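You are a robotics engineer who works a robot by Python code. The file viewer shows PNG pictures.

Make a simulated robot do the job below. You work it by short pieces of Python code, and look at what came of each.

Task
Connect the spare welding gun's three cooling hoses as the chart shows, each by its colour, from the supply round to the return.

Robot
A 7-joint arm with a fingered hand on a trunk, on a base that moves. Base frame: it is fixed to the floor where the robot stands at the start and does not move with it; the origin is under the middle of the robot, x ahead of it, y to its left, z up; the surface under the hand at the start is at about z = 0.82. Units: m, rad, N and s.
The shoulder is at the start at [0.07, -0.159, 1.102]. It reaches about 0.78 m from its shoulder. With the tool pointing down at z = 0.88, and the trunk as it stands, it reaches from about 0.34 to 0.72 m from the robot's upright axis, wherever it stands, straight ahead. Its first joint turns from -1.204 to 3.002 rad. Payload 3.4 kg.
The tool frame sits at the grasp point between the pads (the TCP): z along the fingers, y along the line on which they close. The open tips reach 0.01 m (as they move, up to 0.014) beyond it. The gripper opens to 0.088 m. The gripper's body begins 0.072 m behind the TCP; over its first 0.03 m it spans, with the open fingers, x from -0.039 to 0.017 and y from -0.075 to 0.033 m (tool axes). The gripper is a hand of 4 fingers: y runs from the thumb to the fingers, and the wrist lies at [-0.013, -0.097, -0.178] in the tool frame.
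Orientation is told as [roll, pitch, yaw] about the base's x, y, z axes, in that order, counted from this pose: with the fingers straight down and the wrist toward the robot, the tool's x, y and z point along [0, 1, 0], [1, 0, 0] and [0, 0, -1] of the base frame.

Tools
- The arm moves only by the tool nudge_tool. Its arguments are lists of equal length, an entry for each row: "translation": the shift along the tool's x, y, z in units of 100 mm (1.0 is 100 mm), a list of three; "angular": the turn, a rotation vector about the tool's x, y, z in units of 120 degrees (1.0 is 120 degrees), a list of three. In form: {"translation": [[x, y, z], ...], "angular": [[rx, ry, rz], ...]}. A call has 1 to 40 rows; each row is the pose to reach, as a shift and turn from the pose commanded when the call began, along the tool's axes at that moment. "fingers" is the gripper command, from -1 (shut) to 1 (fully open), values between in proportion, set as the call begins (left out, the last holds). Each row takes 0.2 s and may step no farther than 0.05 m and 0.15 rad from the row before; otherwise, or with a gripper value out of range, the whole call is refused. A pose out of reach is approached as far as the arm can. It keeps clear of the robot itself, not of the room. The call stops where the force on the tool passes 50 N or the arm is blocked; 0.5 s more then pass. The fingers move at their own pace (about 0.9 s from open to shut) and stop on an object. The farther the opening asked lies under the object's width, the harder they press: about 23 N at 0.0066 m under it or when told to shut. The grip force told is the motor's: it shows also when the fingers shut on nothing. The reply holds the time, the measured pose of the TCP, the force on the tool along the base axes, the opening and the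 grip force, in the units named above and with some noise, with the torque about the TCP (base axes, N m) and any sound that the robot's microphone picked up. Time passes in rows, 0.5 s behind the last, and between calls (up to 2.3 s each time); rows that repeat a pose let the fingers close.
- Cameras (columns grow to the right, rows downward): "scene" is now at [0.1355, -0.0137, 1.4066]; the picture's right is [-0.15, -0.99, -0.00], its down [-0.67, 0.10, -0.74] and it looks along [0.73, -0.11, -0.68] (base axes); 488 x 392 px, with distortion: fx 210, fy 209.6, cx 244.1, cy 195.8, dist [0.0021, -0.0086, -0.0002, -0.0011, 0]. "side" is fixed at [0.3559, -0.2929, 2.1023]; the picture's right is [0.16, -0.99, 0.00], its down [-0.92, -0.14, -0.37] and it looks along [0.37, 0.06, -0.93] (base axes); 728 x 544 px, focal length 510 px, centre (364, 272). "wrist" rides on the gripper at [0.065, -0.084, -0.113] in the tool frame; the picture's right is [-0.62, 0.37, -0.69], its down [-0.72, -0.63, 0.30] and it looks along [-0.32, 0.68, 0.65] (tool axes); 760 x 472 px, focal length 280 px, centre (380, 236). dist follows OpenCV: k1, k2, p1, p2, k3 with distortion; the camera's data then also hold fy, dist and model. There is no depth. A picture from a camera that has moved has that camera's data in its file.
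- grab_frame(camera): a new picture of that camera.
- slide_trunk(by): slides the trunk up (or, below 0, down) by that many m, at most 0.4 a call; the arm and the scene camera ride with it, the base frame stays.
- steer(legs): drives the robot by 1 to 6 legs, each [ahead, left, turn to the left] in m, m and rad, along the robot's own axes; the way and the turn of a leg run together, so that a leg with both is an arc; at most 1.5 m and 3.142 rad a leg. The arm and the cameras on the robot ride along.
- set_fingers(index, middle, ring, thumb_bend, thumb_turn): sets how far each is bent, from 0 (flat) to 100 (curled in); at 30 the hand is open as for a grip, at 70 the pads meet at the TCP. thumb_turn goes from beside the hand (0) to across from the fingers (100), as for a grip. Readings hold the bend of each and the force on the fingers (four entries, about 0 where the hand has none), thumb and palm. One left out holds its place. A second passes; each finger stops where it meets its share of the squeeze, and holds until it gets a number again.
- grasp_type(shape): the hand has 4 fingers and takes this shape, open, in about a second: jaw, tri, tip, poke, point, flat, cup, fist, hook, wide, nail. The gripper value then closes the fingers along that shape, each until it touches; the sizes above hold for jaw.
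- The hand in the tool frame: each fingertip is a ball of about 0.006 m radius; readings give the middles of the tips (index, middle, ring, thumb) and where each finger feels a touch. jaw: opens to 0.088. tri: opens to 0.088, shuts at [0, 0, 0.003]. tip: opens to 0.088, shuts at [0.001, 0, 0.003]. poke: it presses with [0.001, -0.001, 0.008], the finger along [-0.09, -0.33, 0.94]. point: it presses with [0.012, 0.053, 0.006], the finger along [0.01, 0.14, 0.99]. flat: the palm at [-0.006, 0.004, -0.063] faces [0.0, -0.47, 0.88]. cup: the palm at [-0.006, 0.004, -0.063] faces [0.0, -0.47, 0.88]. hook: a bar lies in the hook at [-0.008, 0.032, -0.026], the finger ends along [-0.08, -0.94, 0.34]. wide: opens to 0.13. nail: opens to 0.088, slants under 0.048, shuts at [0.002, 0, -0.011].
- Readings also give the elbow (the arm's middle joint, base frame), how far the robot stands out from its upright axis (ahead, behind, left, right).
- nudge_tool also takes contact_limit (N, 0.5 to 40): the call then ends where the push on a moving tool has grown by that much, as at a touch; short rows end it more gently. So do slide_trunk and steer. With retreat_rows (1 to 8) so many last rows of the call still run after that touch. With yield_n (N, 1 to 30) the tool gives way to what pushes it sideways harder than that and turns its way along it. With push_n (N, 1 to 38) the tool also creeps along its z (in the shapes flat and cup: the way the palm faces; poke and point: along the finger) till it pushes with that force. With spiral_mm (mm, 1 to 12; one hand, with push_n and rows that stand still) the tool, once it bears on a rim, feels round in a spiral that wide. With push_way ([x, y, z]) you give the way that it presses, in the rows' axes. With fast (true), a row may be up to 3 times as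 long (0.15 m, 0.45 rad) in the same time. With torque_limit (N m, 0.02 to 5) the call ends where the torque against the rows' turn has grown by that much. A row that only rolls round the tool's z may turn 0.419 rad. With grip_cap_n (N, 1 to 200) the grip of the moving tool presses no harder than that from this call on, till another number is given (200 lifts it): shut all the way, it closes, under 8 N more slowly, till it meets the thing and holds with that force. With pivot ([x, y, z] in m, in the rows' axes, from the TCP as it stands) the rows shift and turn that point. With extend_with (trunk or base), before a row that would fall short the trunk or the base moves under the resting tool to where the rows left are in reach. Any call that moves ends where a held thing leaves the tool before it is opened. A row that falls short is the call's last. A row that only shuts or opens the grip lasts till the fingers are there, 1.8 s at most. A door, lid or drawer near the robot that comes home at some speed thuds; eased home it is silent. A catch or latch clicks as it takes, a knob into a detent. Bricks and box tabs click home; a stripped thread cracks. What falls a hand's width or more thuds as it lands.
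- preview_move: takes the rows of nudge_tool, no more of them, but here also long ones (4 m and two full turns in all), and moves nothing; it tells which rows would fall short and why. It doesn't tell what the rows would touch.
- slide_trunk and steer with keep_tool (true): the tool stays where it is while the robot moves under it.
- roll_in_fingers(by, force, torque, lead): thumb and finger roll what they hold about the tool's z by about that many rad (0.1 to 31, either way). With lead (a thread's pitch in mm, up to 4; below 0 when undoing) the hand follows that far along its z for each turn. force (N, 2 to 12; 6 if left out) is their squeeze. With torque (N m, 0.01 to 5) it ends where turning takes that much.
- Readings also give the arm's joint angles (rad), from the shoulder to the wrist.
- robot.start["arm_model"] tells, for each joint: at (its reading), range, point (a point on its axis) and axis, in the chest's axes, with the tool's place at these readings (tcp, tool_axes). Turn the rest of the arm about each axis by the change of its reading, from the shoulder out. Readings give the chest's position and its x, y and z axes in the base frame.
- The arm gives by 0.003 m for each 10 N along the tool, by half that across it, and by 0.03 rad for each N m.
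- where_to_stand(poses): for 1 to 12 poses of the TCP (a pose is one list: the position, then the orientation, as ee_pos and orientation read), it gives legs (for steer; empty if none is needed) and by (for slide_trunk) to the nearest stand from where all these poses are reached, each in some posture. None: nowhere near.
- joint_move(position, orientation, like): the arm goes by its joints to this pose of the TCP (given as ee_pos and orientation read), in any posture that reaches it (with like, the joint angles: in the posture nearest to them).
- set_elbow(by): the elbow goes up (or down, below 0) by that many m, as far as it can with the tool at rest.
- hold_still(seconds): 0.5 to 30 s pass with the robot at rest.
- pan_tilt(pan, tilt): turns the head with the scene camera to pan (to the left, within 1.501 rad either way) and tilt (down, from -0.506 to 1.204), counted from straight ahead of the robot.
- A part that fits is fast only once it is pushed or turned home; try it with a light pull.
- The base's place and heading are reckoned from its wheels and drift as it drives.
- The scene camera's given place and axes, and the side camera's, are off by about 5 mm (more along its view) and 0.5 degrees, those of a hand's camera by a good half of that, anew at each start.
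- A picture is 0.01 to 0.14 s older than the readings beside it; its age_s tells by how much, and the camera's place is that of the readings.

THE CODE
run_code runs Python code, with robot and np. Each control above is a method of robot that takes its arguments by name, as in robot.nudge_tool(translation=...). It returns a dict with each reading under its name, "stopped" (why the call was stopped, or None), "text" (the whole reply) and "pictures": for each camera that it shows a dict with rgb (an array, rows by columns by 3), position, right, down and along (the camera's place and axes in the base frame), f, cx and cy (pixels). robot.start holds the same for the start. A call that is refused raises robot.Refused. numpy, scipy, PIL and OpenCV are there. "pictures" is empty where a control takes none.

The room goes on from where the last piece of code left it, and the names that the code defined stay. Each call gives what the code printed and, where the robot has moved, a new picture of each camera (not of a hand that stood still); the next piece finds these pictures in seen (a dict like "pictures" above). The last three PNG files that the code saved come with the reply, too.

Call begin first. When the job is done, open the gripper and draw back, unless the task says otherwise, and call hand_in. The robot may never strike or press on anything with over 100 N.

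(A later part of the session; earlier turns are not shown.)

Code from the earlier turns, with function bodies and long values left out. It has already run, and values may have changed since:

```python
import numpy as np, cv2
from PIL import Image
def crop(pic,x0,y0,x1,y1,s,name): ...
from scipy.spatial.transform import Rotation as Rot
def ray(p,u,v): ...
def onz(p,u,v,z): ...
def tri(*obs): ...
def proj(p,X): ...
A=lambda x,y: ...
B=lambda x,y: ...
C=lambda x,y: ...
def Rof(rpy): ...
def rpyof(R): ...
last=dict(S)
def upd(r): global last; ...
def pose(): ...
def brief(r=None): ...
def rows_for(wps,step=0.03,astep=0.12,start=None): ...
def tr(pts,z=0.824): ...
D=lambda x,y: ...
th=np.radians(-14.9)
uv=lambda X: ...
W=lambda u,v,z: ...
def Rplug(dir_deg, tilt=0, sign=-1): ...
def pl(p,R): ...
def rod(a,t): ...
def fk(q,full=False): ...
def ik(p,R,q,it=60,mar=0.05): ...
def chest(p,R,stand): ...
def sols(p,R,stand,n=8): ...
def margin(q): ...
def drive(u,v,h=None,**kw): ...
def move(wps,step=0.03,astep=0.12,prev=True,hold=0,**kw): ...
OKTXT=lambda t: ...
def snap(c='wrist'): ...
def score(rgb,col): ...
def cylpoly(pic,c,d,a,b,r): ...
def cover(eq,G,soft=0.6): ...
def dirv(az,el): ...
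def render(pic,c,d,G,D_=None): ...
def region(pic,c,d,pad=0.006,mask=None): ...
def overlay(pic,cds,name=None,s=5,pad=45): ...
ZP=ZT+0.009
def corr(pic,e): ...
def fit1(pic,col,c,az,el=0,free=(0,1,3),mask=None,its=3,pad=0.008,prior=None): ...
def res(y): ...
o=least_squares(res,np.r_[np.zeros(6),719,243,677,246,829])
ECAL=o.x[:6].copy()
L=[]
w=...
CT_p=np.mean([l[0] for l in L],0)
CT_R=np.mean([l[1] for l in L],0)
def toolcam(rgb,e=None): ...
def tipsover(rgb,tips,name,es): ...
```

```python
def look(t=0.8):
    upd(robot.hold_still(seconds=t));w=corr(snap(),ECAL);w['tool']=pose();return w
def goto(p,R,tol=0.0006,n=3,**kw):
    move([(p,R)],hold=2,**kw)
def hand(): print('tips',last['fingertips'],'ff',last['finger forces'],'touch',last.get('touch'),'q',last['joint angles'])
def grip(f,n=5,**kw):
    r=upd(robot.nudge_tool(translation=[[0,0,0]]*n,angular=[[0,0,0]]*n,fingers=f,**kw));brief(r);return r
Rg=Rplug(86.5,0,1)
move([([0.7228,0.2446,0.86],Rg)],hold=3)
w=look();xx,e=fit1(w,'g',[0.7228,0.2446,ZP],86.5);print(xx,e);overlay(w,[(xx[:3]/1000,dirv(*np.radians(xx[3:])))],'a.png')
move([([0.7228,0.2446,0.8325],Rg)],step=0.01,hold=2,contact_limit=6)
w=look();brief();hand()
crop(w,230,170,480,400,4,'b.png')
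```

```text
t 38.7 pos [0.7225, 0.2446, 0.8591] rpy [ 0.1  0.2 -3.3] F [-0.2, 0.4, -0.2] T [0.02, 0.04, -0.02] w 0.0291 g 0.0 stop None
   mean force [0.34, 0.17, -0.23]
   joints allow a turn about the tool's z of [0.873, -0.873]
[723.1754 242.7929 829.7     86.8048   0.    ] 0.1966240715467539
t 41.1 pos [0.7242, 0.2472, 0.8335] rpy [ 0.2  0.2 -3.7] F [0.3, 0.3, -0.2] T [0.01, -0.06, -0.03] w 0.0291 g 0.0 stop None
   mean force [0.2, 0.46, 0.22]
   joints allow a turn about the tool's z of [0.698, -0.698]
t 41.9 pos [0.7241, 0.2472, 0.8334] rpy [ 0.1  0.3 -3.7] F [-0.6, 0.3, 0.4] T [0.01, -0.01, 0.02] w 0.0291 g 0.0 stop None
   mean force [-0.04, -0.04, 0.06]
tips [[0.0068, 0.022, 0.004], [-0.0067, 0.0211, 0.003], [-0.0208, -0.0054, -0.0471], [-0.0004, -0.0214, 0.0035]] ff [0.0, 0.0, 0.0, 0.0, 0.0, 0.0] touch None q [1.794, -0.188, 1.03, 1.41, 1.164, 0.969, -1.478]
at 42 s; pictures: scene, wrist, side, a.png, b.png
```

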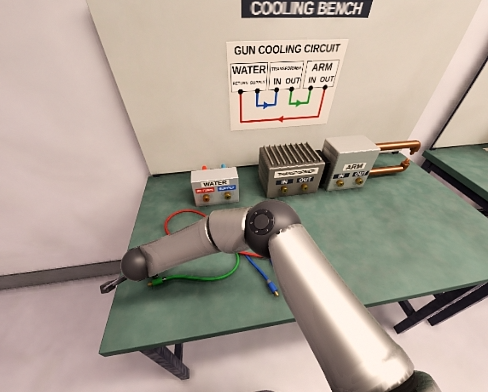

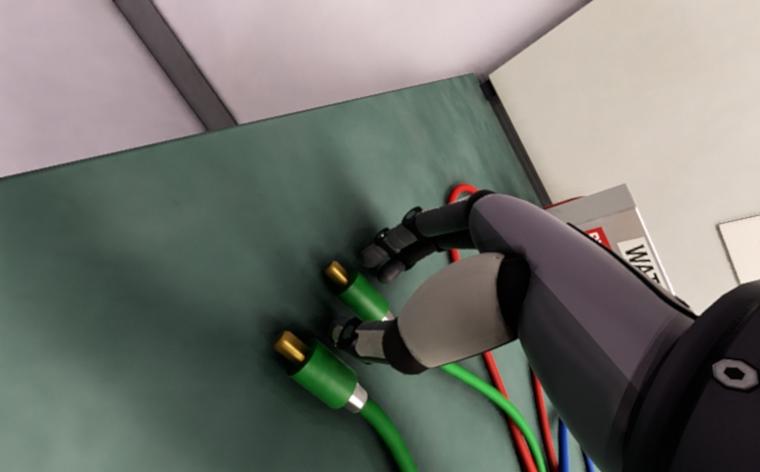

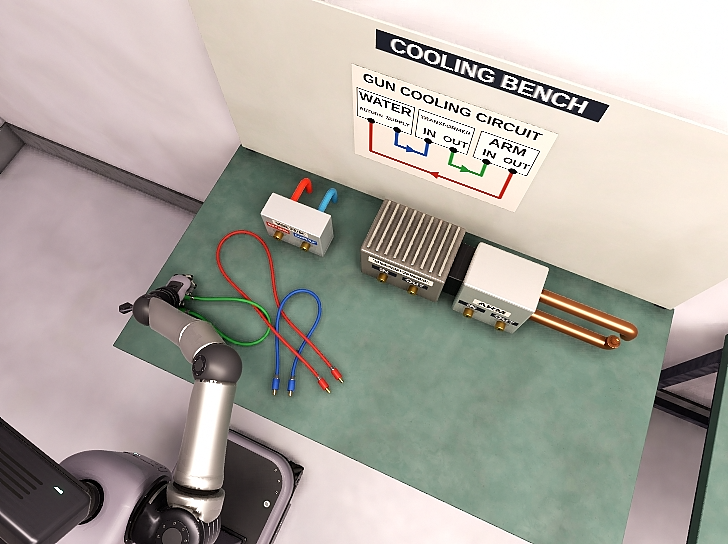

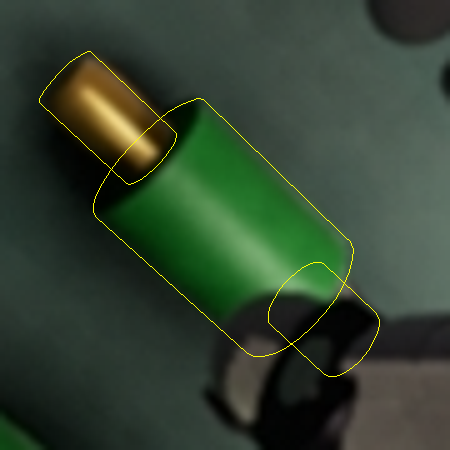

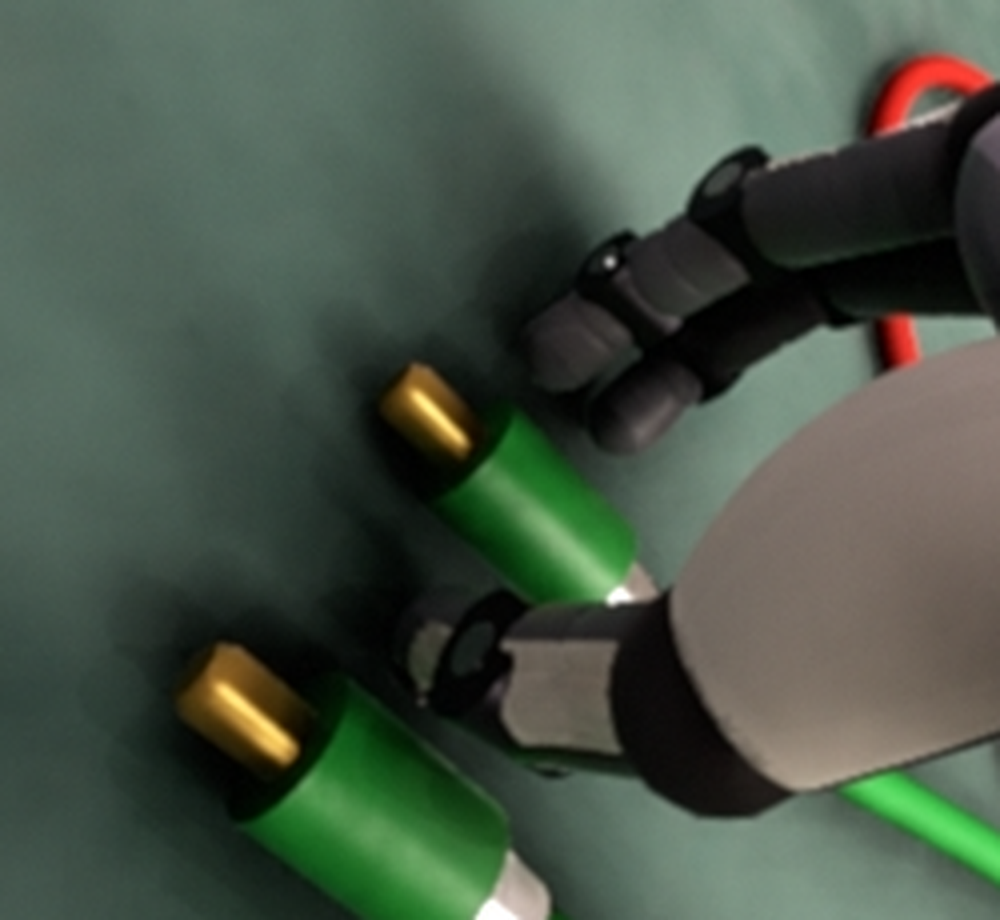

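```python
def settle(p,R,n=4,tol=0.0006,atol=0.5,**kw):
    p=np.array(p,float)
    for i in range(n):
        upd(robot.hold_still(seconds=0.5));pp,Rr=pose();ea=np.degrees(np.linalg.norm(Rot.from_matrix(Rr.T@R).as_rotvec()))
        if np.linalg.norm(p-pp)<tol and ea<atol: break
        T,Aa=rows_for([(p,R)],0.01);r=upd(robot.nudge_tool(translation=T+T[-1:],angular=Aa+Aa[-1:],**kw))
        if r['stopped']: print('settle stop',r['stopped']);break
    pp,Rr=pose();print('settled err mm',np.round((pp-p)*1000,1),'deg',round(np.degrees(np.linalg.norm(Rot.from_matrix(Rr.T@R).as_rotvec())),2),'n',i,'F',last.get('mean force'))
settle([0.7228,0.2440,0.8322],Rg)
grip(-1,6,grip_cap_n=15);hand()
p,R=pose()
move([(p+[0,0,0.03],R)],step=0.008,hold=2);hand()
w=look();crop(w,230,170,480,400,4,'b.png')
```

```text
settled err mm [ 2.3  0.8 -1.2] deg 0.35 n 3 F None
t 48.4 pos [0.7248, 0.2448, 0.8313] rpy [ 0.  -0.2 -3.1] F [0.0, -0.1, -0.5] T [-0.01, 0.01, 0.02] w 0.0091 g 15.3 stop None
   mean force [0.01, -0.01, -0.08]
   touch [[0.0085, 0.0079, 0.0031], [-0.0072, 0.0086, 0.0035], None, [-0.0002, -0.0076, 0.0037]]
   joints allow a turn about the tool's z of [0.873, -0.698]
tips [[0.0079, 0.0108, 0.0036], [-0.0066, 0.0121, 0.0025], [-0.0208, -0.0053, -0.0543], [-0.0002, -0.0117, 0.0027]] ff [8.0, 6.9, 0.1, 0.1, 14.9, 0.0] touch [[0.0085, 0.0079, 0.0031], [-0.0072, 0.0086, 0.0035], None, [-0.0002, -0.0076, 0.0037]] q [1.794, -0.185, 1.023, 1.417, 1.152, 0.96, -1.477]
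t 49.9 pos [0.7239, 0.2437, 0.8607] rpy [ 0.1 -0.2 -3.1] F [0.0, 0.4, 0.2] T [0.0, -0.01, -0.01] w 0.009 g 14.3 stop None
   mean force [-0.3, -0.36, -0.19]
   touch [[0.008, 0.0084, 0.0036], [-0.0076, 0.0089, 0.0024], None, [0.0, -0.008, 0.0033]]
   joints allow a turn about the tool's z of [0.873, -0.873]
tips [[0.0079, 0.0108, 0.0036], [-0.0066, 0.0121, 0.0025], [-0.0211, -0.0039, -0.0555], [-0.0002, -0.0117, 0.0027]] ff [8.7, 6.6, 0.0, 0.1, 15.3, 0.0] touch [[0.008, 0.0084, 0.0036], [-0.0076, 0.0089, 0.0024], None, [0.0, -0.008, 0.0033]] q [1.852, -0.161, 1.065, 1.442, 1.21, 0.986, -1.52]
at 51 s; pictures: scene, wrist, side, b.png
```

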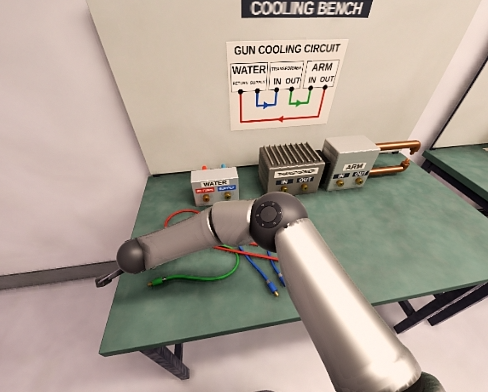

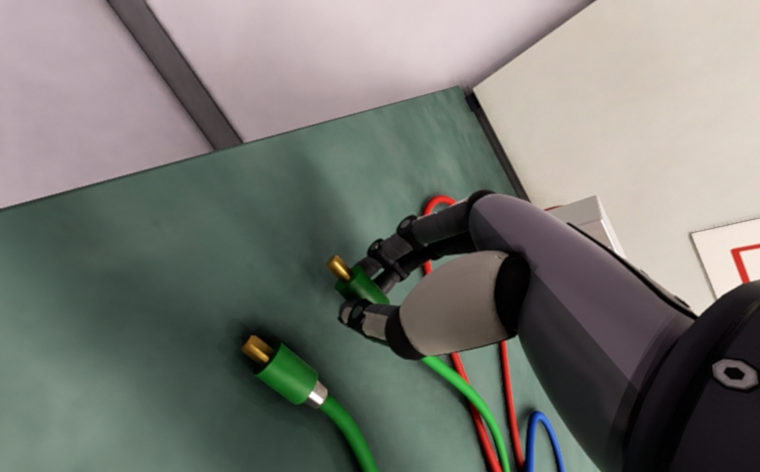

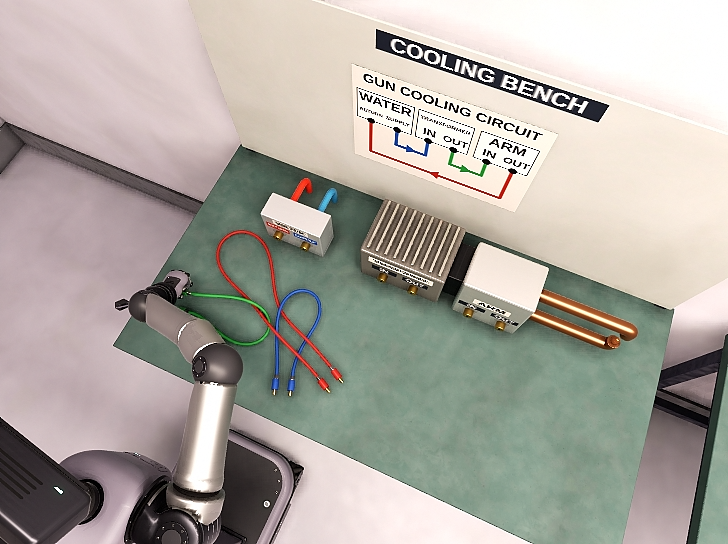

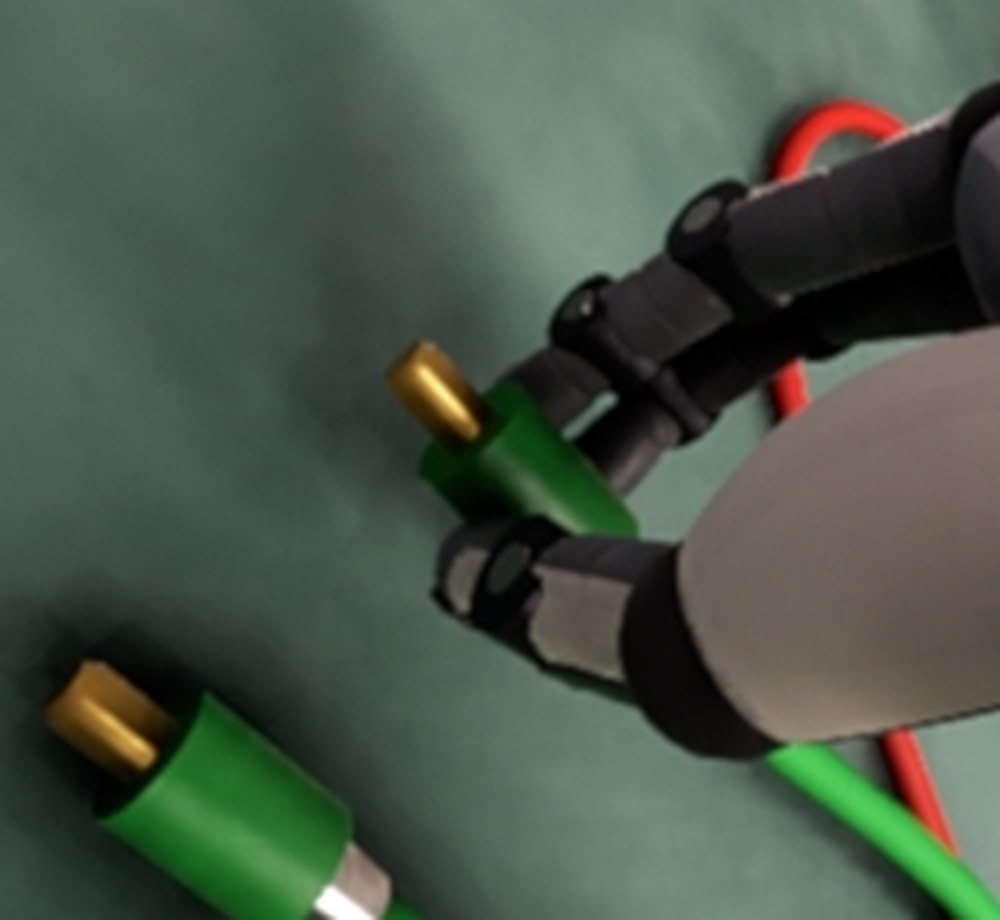

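```python
def views3(name='a.png',box=(130,170,560,500),s=2.6):
    crop(snap('side'),*box,s,name)
move([([0.715,0.20,0.94],Rplug(86,15,1)),([0.69,0.08,1.02],Rplug(75,30,1))],step=0.02,hold=2);hand()
views3()
```

```text
t 54.0 pos [0.6892, 0.0806, 1.0241] rpy [ 29.9   0.1 -14.8] F [0.2, 0.3, -0.3] T [-0.01, -0.02, 0.01] w 0.0097 g 15.0 stop None
   mean force [-0.51, -0.1, 0.14]
   touch [[0.008, 0.0071, 0.0026], [-0.008, 0.0086, 0.0034], None, [0.0004, -0.008, 0.0028]]
   joints allow a turn about the tool's z of [5.76, -0.524]
tips [[0.0083, 0.0109, 0.0038], [-0.0082, 0.0114, 0.0024], [-0.0211, -0.0039, -0.0555], [0.0005, -0.0125, 0.0023]] ff [8.3, 7.6, 0.1, 0.0, 15.7, 0.0] touch [[0.008, 0.0071, 0.0026], [-0.008, 0.0086, 0.0034], None, [0.0004, -0.008, 0.0028]] q [2.091, 0.731, 1.215, 2.025, 1.312, 0.808, -1.482]
at 54 s; pictures: scene, wrist, side, a.png
```

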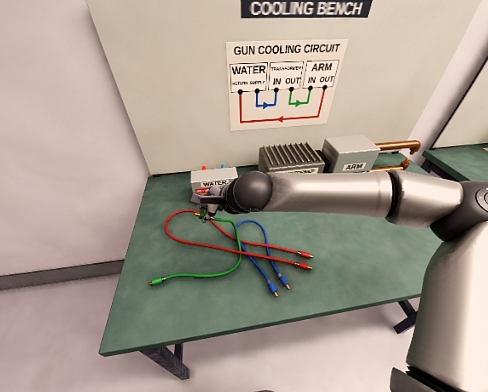

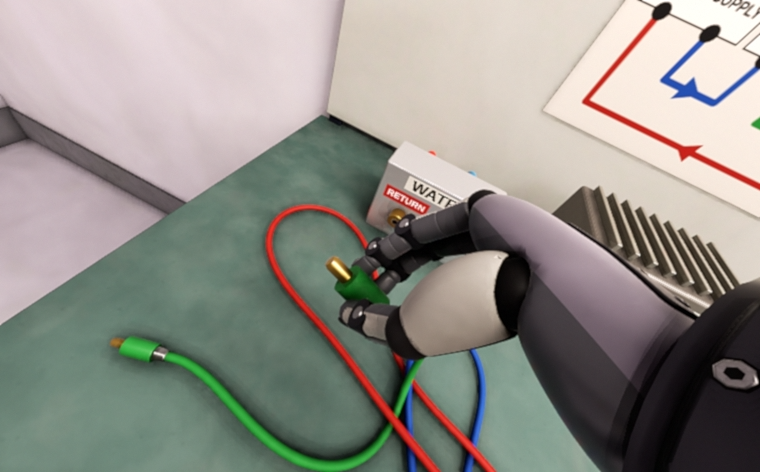

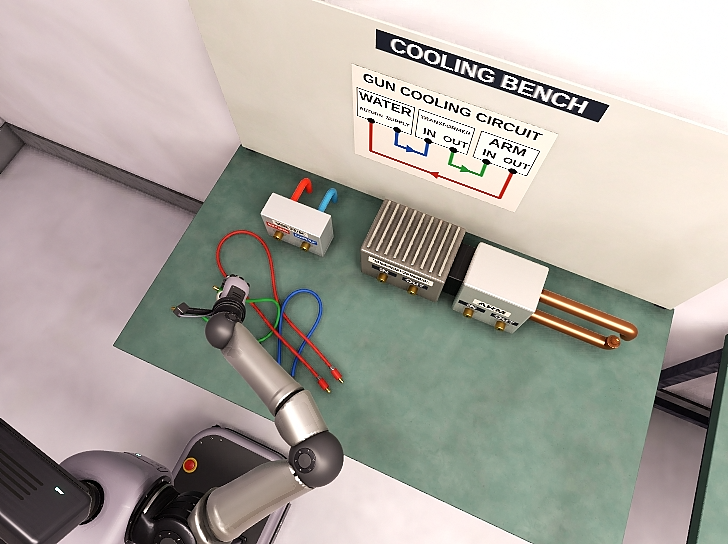

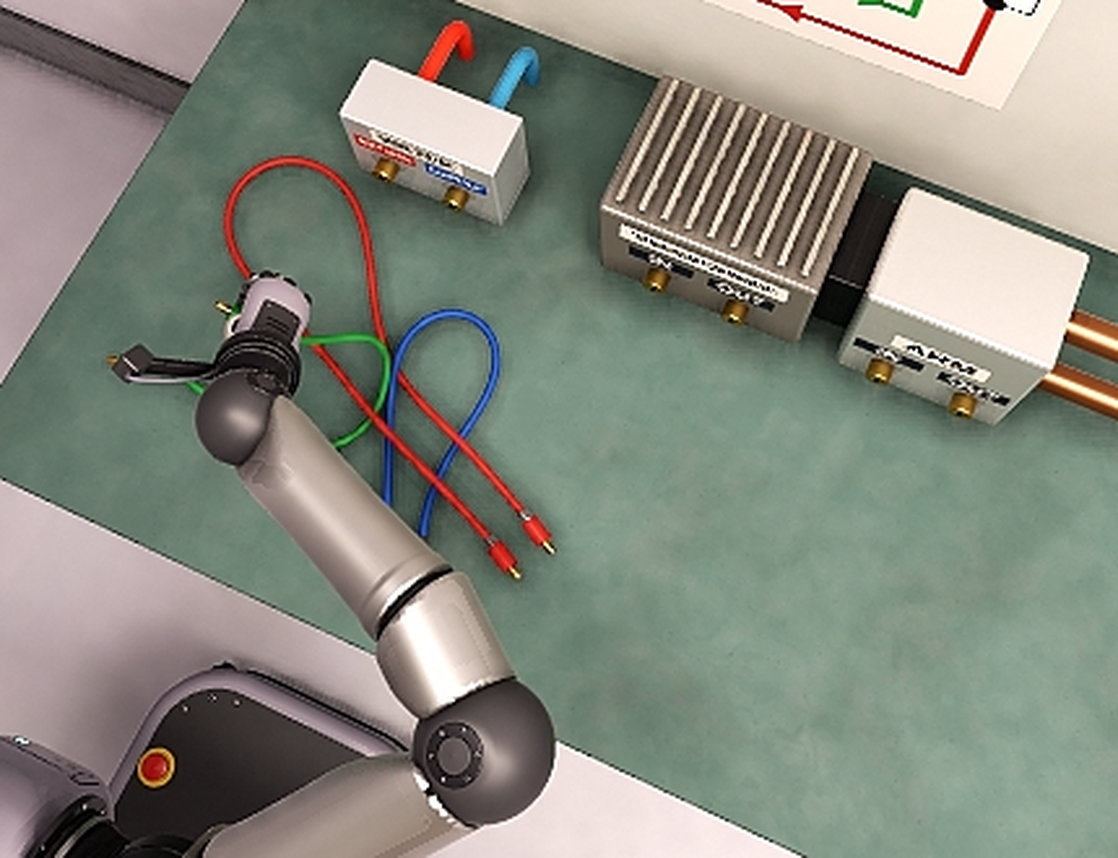

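```python
move([([0.72,-0.08,1.05],Rplug(25,30,1)),([0.69,-0.20,1.07],Rplug(0,30,1))],step=0.015,hold=2);hand()
views3()
```

```text
t 59.4 pos [0.6881, -0.2015, 1.0678] rpy [ 29.9  -0.2 -90.2] F [0.2, 0.2, 0.6] T [0.03, 0.01, -0.02] w 0.0103 g 15.2 stop None
   mean force [0.36, 0.05, -0.23]
   touch [[0.0073, 0.0075, 0.0031], [-0.0071, 0.0072, 0.0033], None, [0.0003, -0.0093, 0.003]]
   joints allow a turn about the tool's z of [4.363, -1.571]
tips [[0.0074, 0.0109, 0.0028], [-0.0073, 0.0115, 0.0024], [-0.0211, -0.0039, -0.0555], [0.0006, -0.0109, 0.0023]] ff [8.3, 6.6, 0.1, 0.0, 14.9, 0.0] touch [[0.0073, 0.0075, 0.0031], [-0.0071, 0.0072, 0.0033], None, [0.0003, -0.0093, 0.003]] q [2.264, 0.894, 1.059, 1.819, 1.175, 1.515, -0.805]
at 59 s; pictures: scene, wrist, side, a.png
```

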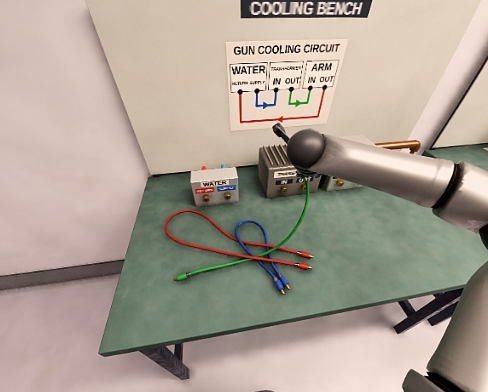

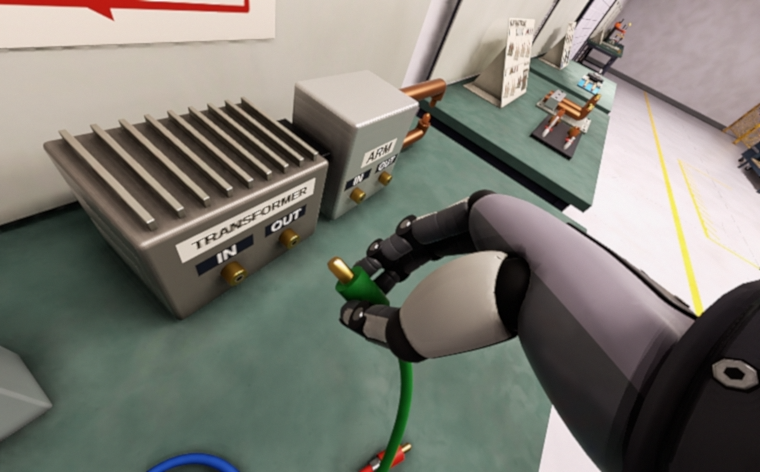

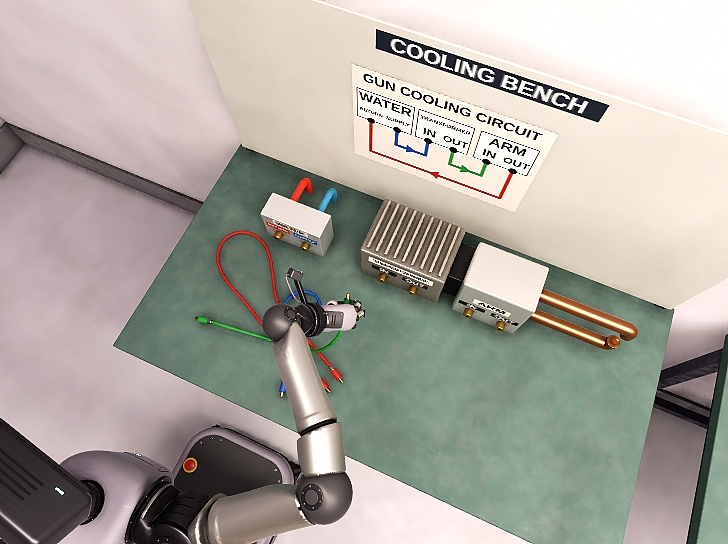

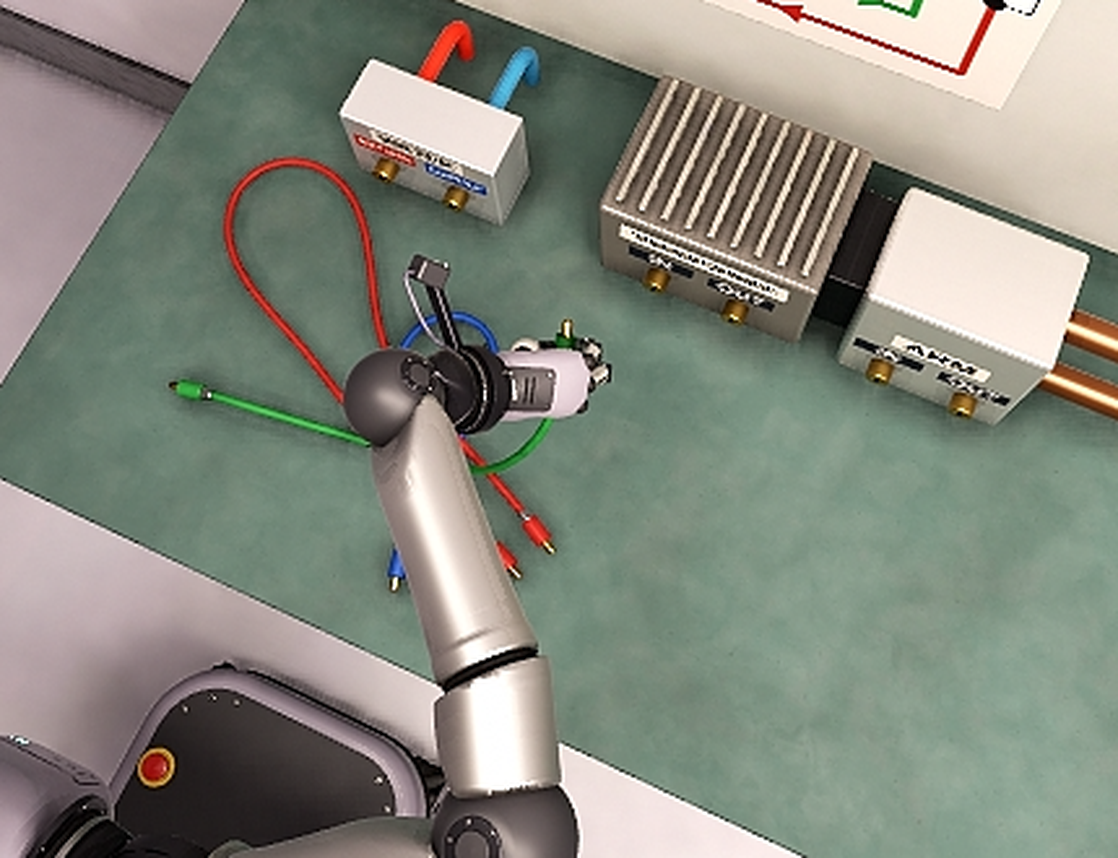

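```python
move([([0.68,-0.28,1.15],Rplug(0,30,1))],step=0.01,hold=2)
s1=snap('scene')
drive(0.15,0.12);brief()
s2=snap('scene')
Image.fromarray(np.vstack([np.array(Image.fromarray(s['rgb']).crop((100,170,380,320)).resize((1120,600),Image.BICUBIC)) for s in (s1,s2)])).save('a.png')
```

```text
t 62.2 pos [0.6801, -0.2795, 1.1512] rpy [ 30.1   0.5 -90.4] F [0.1, 0.5, 0.5] T [0.01, 0.0, -0.04] w 0.0095 g 14.9 stop None
   mean force [0.3, 0.13, -0.09]
   touch [[0.0068, 0.007, 0.0031], [-0.0071, 0.008, 0.0028], None, [-0.0003, -0.009, 0.0027]]
   joints allow a turn about the tool's z of [1.396, -1.396]
robot [0.146  0.1209] -15.29797312999298 None
t 64.0 pos [0.654, -0.3821, 1.1521] rpy [ 30.1   0.4 -90.4] F [-0.8, 1.6, -0.1] T [0.02, -0.03, -0.02] w 0.0094 g 15.0 stop None
   touch [[0.0077, 0.0081, 0.0029], [-0.0075, 0.0078, 0.0032], None, [0.0002, -0.0089, 0.0024]]
at 64 s; pictures: scene, wrist, side, a.png
```

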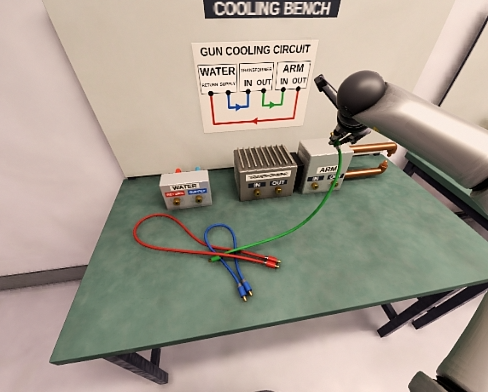

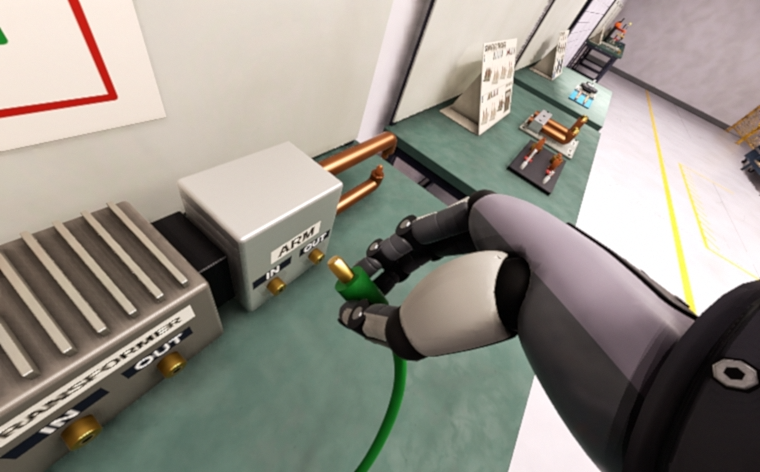

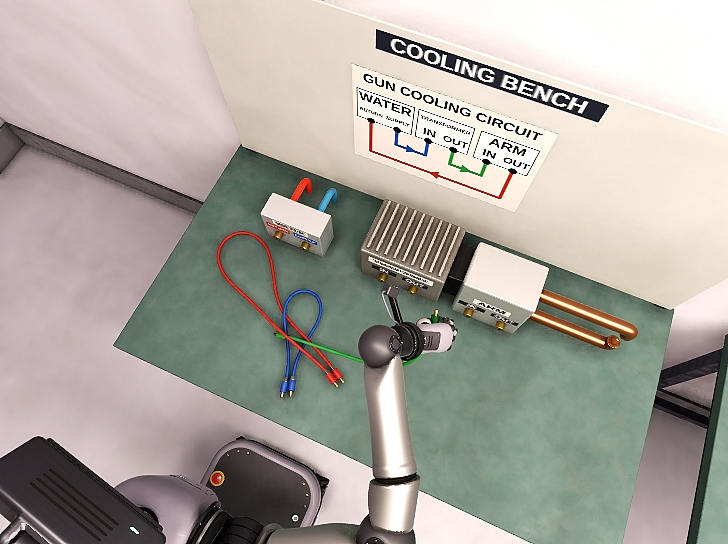

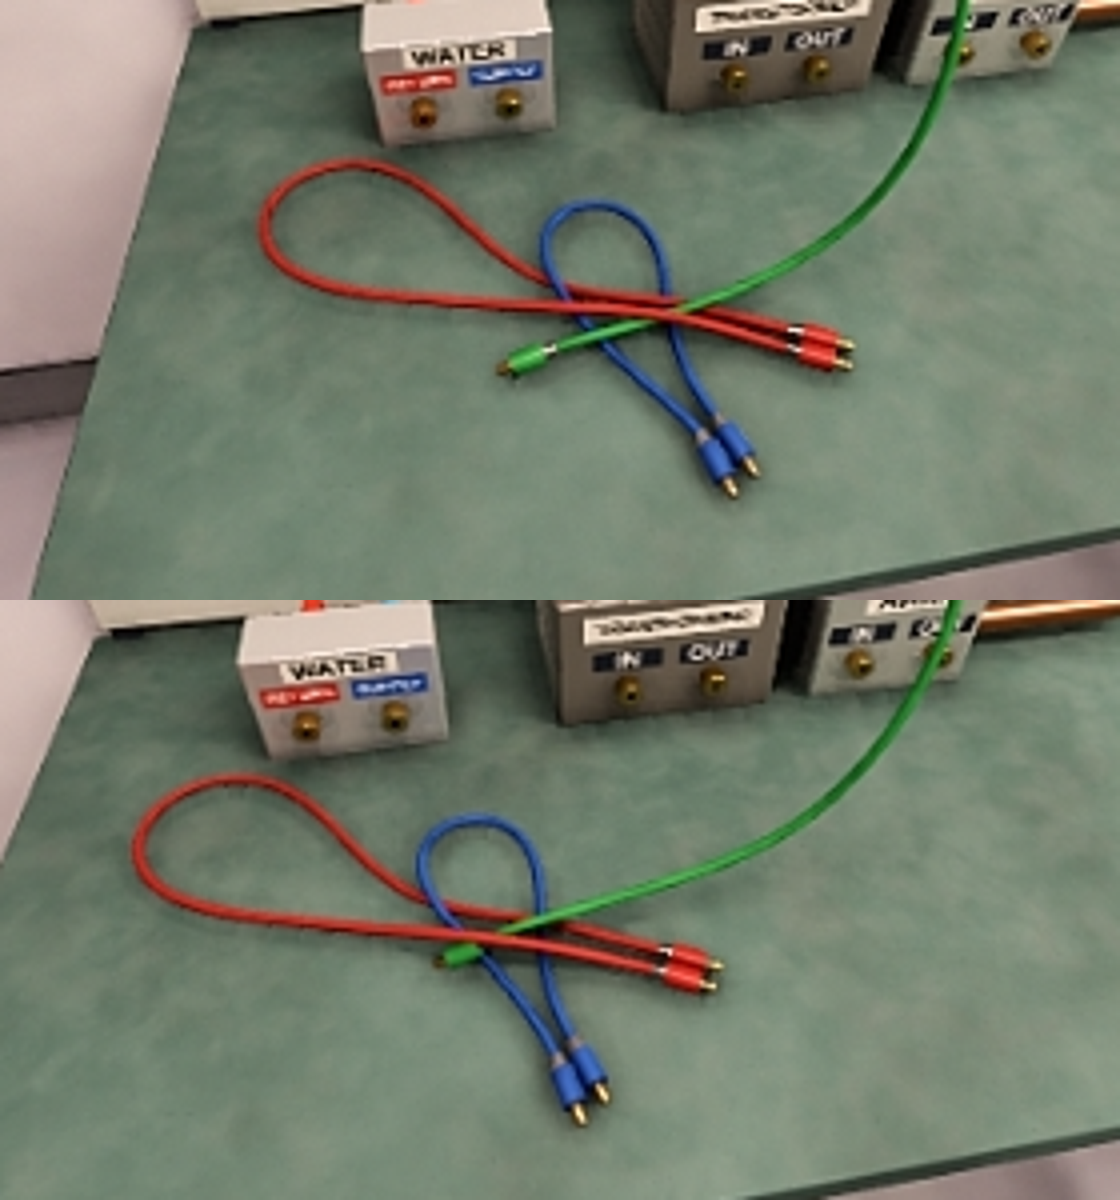

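```python
def sc2(box=(100,130,400,320),name='a.png',s=4): crop(snap('scene'),*box,s,name)
p,R=pose()
move([(p+[0,-0.02,0.10],R)],step=0.008,hold=2)
sc2()
```

```text
t 67.0 pos [0.6544, -0.402, 1.2504] rpy [ 30.1   0.5 -90.4] F [0.2, 0.1, -0.8] T [0.03, -0.03, -0.05] w 0.009 g 14.8 stop None
   mean force [-0.3, 0.2, -0.41]
   touch [[0.0069, 0.0077, 0.0035], [-0.0088, 0.0066, 0.0039], None, [-0.0004, -0.0085, 0.0024]]
   joints allow a turn about the tool's z of [0.698, -1.396]
at 67 s; pictures: scene, wrist, side, a.png
```

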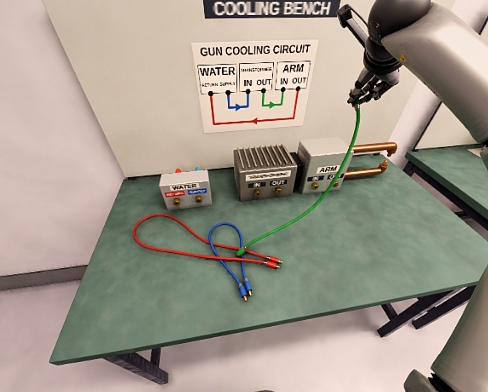

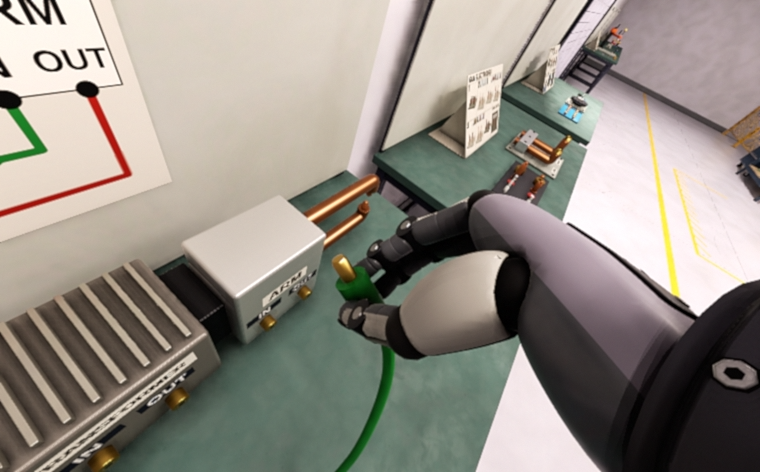

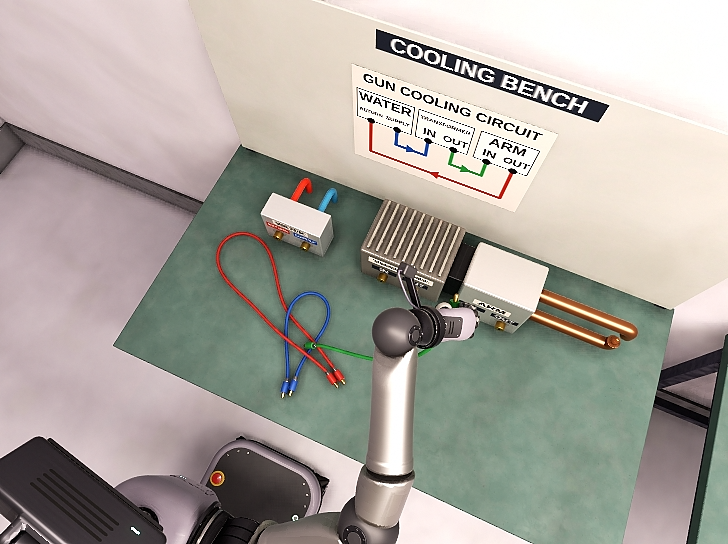

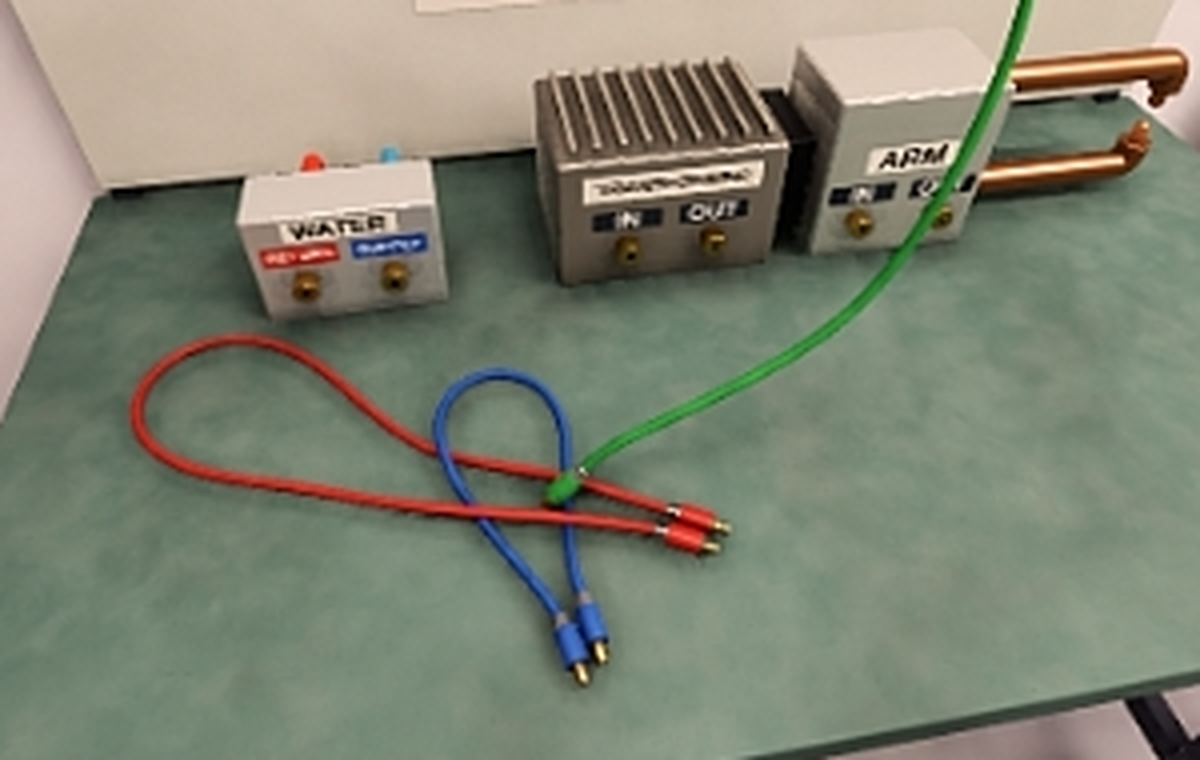

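```python
qn=np.array(last['joint angles']);print(qn,last['chest position'])
qm=np.array([1.2,0.6,0.5,1.4,0,0.3,0])
def best(p,R,st,seeds):
    pc,Rc=chest(p,R,st);out=[]
    for s in seeds:
        q,e=ik(pc,Rc,s,it=100)
        if e<2e-3: out.append(q)
    return max(out,key=margin) if out else None
for u0,dh in [(0.26,0),(0.32,0),(0.26,-25),(0.32,-25)]:
 for zc in [1.0,1.102]:
  st=(*W(u0,0,0)[:2],th+np.radians(dh),zc)
  for tilt in [15,25]:
    s=''
    for v in [-0.5,-0.4,-0.3,-0.2,-0.1,0.0,0.1]:
        q=best(W(0.86,v,0.87),Rplug(-14.9,tilt,1),st,[qn])
        s+=' %5.2f'%(margin(q) if q is not None else -1)
    print(u0,dh,zc,tilt,s)
```

```text
[ 2.454  0.778  1.141  1.175  1.361  1.564 -1.436] [0.1727, 0.0744, 1.1038]
0.26 0 1.0 15   0.77  0.61  0.50  0.43  0.36  0.27 -1.00
0.26 0 1.0 25   0.86  0.69  0.57  0.48  0.41  0.34 -1.00
0.26 0 1.102 15   0.90  0.78  0.65  0.55  0.47  0.29 -1.00
0.26 0 1.102 25   1.07  0.86  0.71  0.60  0.51  0.35 -1.00
0.32 0 1.0 15   0.66  0.51  0.42  0.37  0.33  0.27  0.07
0.32 0 1.0 25   0.74  0.57  0.46  0.41  0.36  0.31  0.12
0.32 0 1.102 15   0.88  0.70  0.58  0.50  0.44  0.36  0.05
0.32 0 1.102 25   0.95  0.76  0.61  0.52  0.45  0.39  0.09
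0.26 -25 1.0 15  -1.00  0.48  0.39  0.19 -1.00 -1.00 -1.00
0.26 -25 1.0 25   0.50  0.64  0.51  0.31  0.05 -1.00 -1.00
0.26 -25 1.102 15  -1.00  0.45  0.37  0.17 -1.00 -1.00 -1.00
0.26 -25 1.102 25   0.38  0.61  0.48  0.28 -1.00 -1.00 -1.00
0.32 -25 1.0 15   0.78  0.66  0.55  0.40  0.14 -1.00 -1.00
0.32 -25 1.0 25   0.90  0.76  0.63  0.47  0.21 -1.00 -1.00
0.32 -25 1.102 15   0.79  0.73  0.58  0.37  0.11 -1.00 -1.00
0.32 -25 1.102 25   0.91  0.83  0.65  0.43  0.17 -1.00 -1.00
at 67 s; pictures: none, as the robot has not moved
```

```python
p,R=pose()
move([(p+[0,0,0.05],Rplug(0,40,1))],step=0.008,hold=2)
drive(0.15,-0.17);brief()
sc2((60,130,420,330),s=3.3)
```

```text
t 71.7 pos [0.6534, -0.4016, 1.301] rpy [ 40.   -0.3 -90. ] F [0.0, -0.1, -0.7] T [-0.01, -0.02, 0.0] w 0.0086 g 15.4 stop None
   mean force [0.01, 0.25, -0.33]
   touch [[0.0072, 0.0077, 0.003], [-0.0058, 0.0072, 0.0042], None, [0.0008, -0.0084, 0.0032]]
   joints allow a turn about the tool's z of [0.698, -1.396]
robot [ 0.1523 -0.1822] -15.01149423242757 None
t 74.5 pos [0.581, -0.6924, 1.3001] rpy [ 39.9  -0.2 -89.8] F [-0.4, -0.1, -0.7] T [-0.02, 0.0, -0.03] w 0.0086 g 15.1 stop None
   touch [[0.0071, 0.0083, 0.0031], [-0.0066, 0.0082, 0.0036], None, [0.0015, -0.0084, 0.0024]]
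at 75 s; pictures: scene, wrist, side, a.png
```

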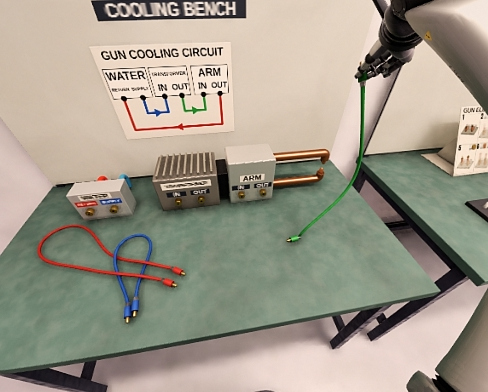

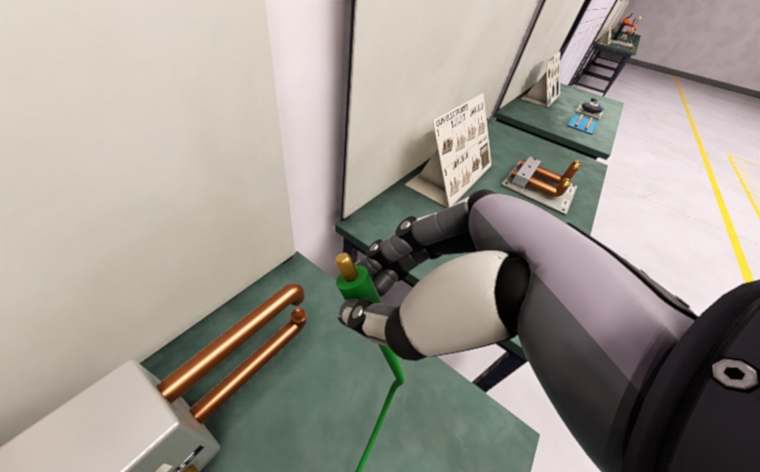

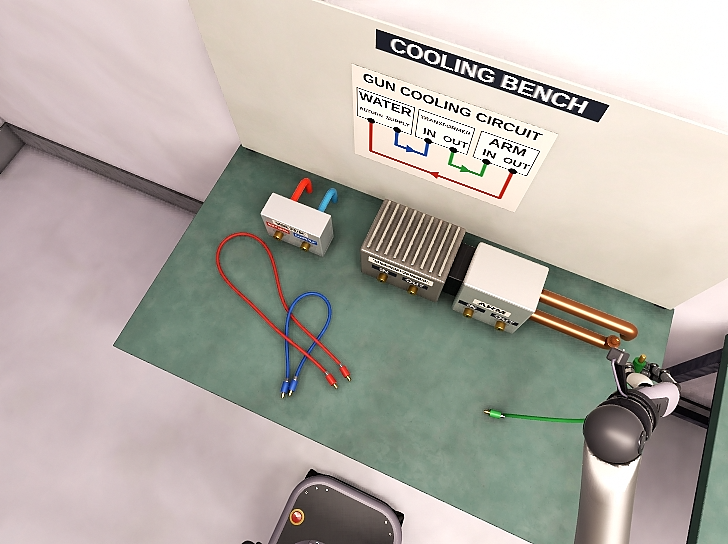

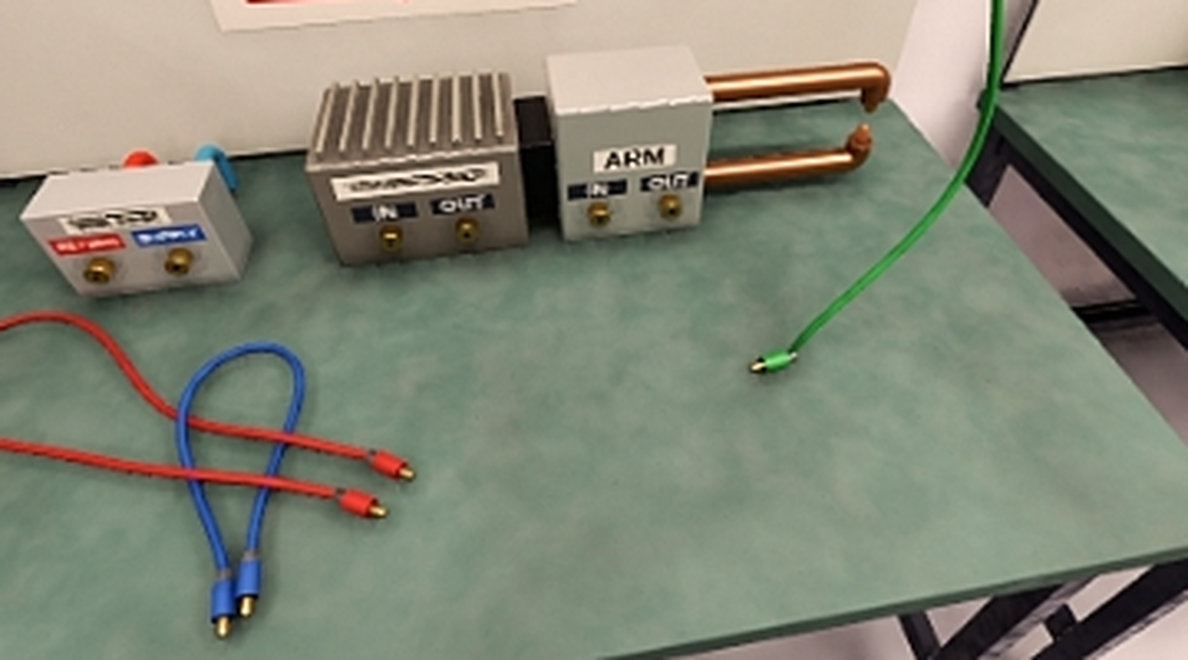

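```python
TM=np.zeros((472,760),'uint8');cv2.fillPoly(TM,[np.array([(338,322),(341,306),(347,300),(367,298),(374,302),(399,305),(404,292),(420,274),(440,260),(520,245),(520,380),(400,380)],np.int32)],1)
TM=cv2.dilate(TM,np.ones((5,5),'uint8')).astype(bool)
def inhand(w,col,name='c.png',el0=0,free=(0,2,3,4),y=0.0):
    tc=toolcam(w['rgb']);bst=None
    for el in [el0,el0-15,el0+15]:
        xx,e=fit1(tc,col,[0,y,0.003],0,el,free=free,mask=TM,pad=0.008)
        if bst is None or e<bst[1]: bst=(xx,e)
    xx,e=bst;c=xx[:3]/1000;d=dirv(*np.radians(xx[3:]));overlay(tc,[(c,d)],name,s=8)
    print('in hand c,az,el',np.round(xx,1),'tip',np.round((c+d*0.027)*1000,1),'rms',round(e,3));return c,d
w=look();c,d=inhand(w,'g')
p,R=pose();print(uv(p),R@d)
move([(W(0.76,-0.58,1.05),Rplug(0,15,1))],step=0.015,hold=2)
sc2((60,130,460,330),s=3)
```

```text
in hand c,az,el [ -1.9   0.    3.7   9.7 -16.9] tip [23.6  4.3 -4.2] rms 0.092
[ 0.7404 -0.518   1.3003] [ 0.5382 -0.156   0.8282]
t 80.0 pos [0.5837, -0.758, 1.0504] rpy [ 15.1   0.  -89.8] F [0.2, 0.1, -0.8] T [-0.01, 0.0, 0.0] w 0.0086 g 15.1 stop None
   mean force [0.01, -0.04, -0.77]
   touch [[0.0066, 0.0071, 0.003], [-0.0063, 0.0088, 0.0045], None, [0.0012, -0.0088, 0.0028]]
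   joints allow a turn about the tool's z of [0.698, -1.222]
at 80 s; pictures: scene, wrist, side, c.png, a.png
```

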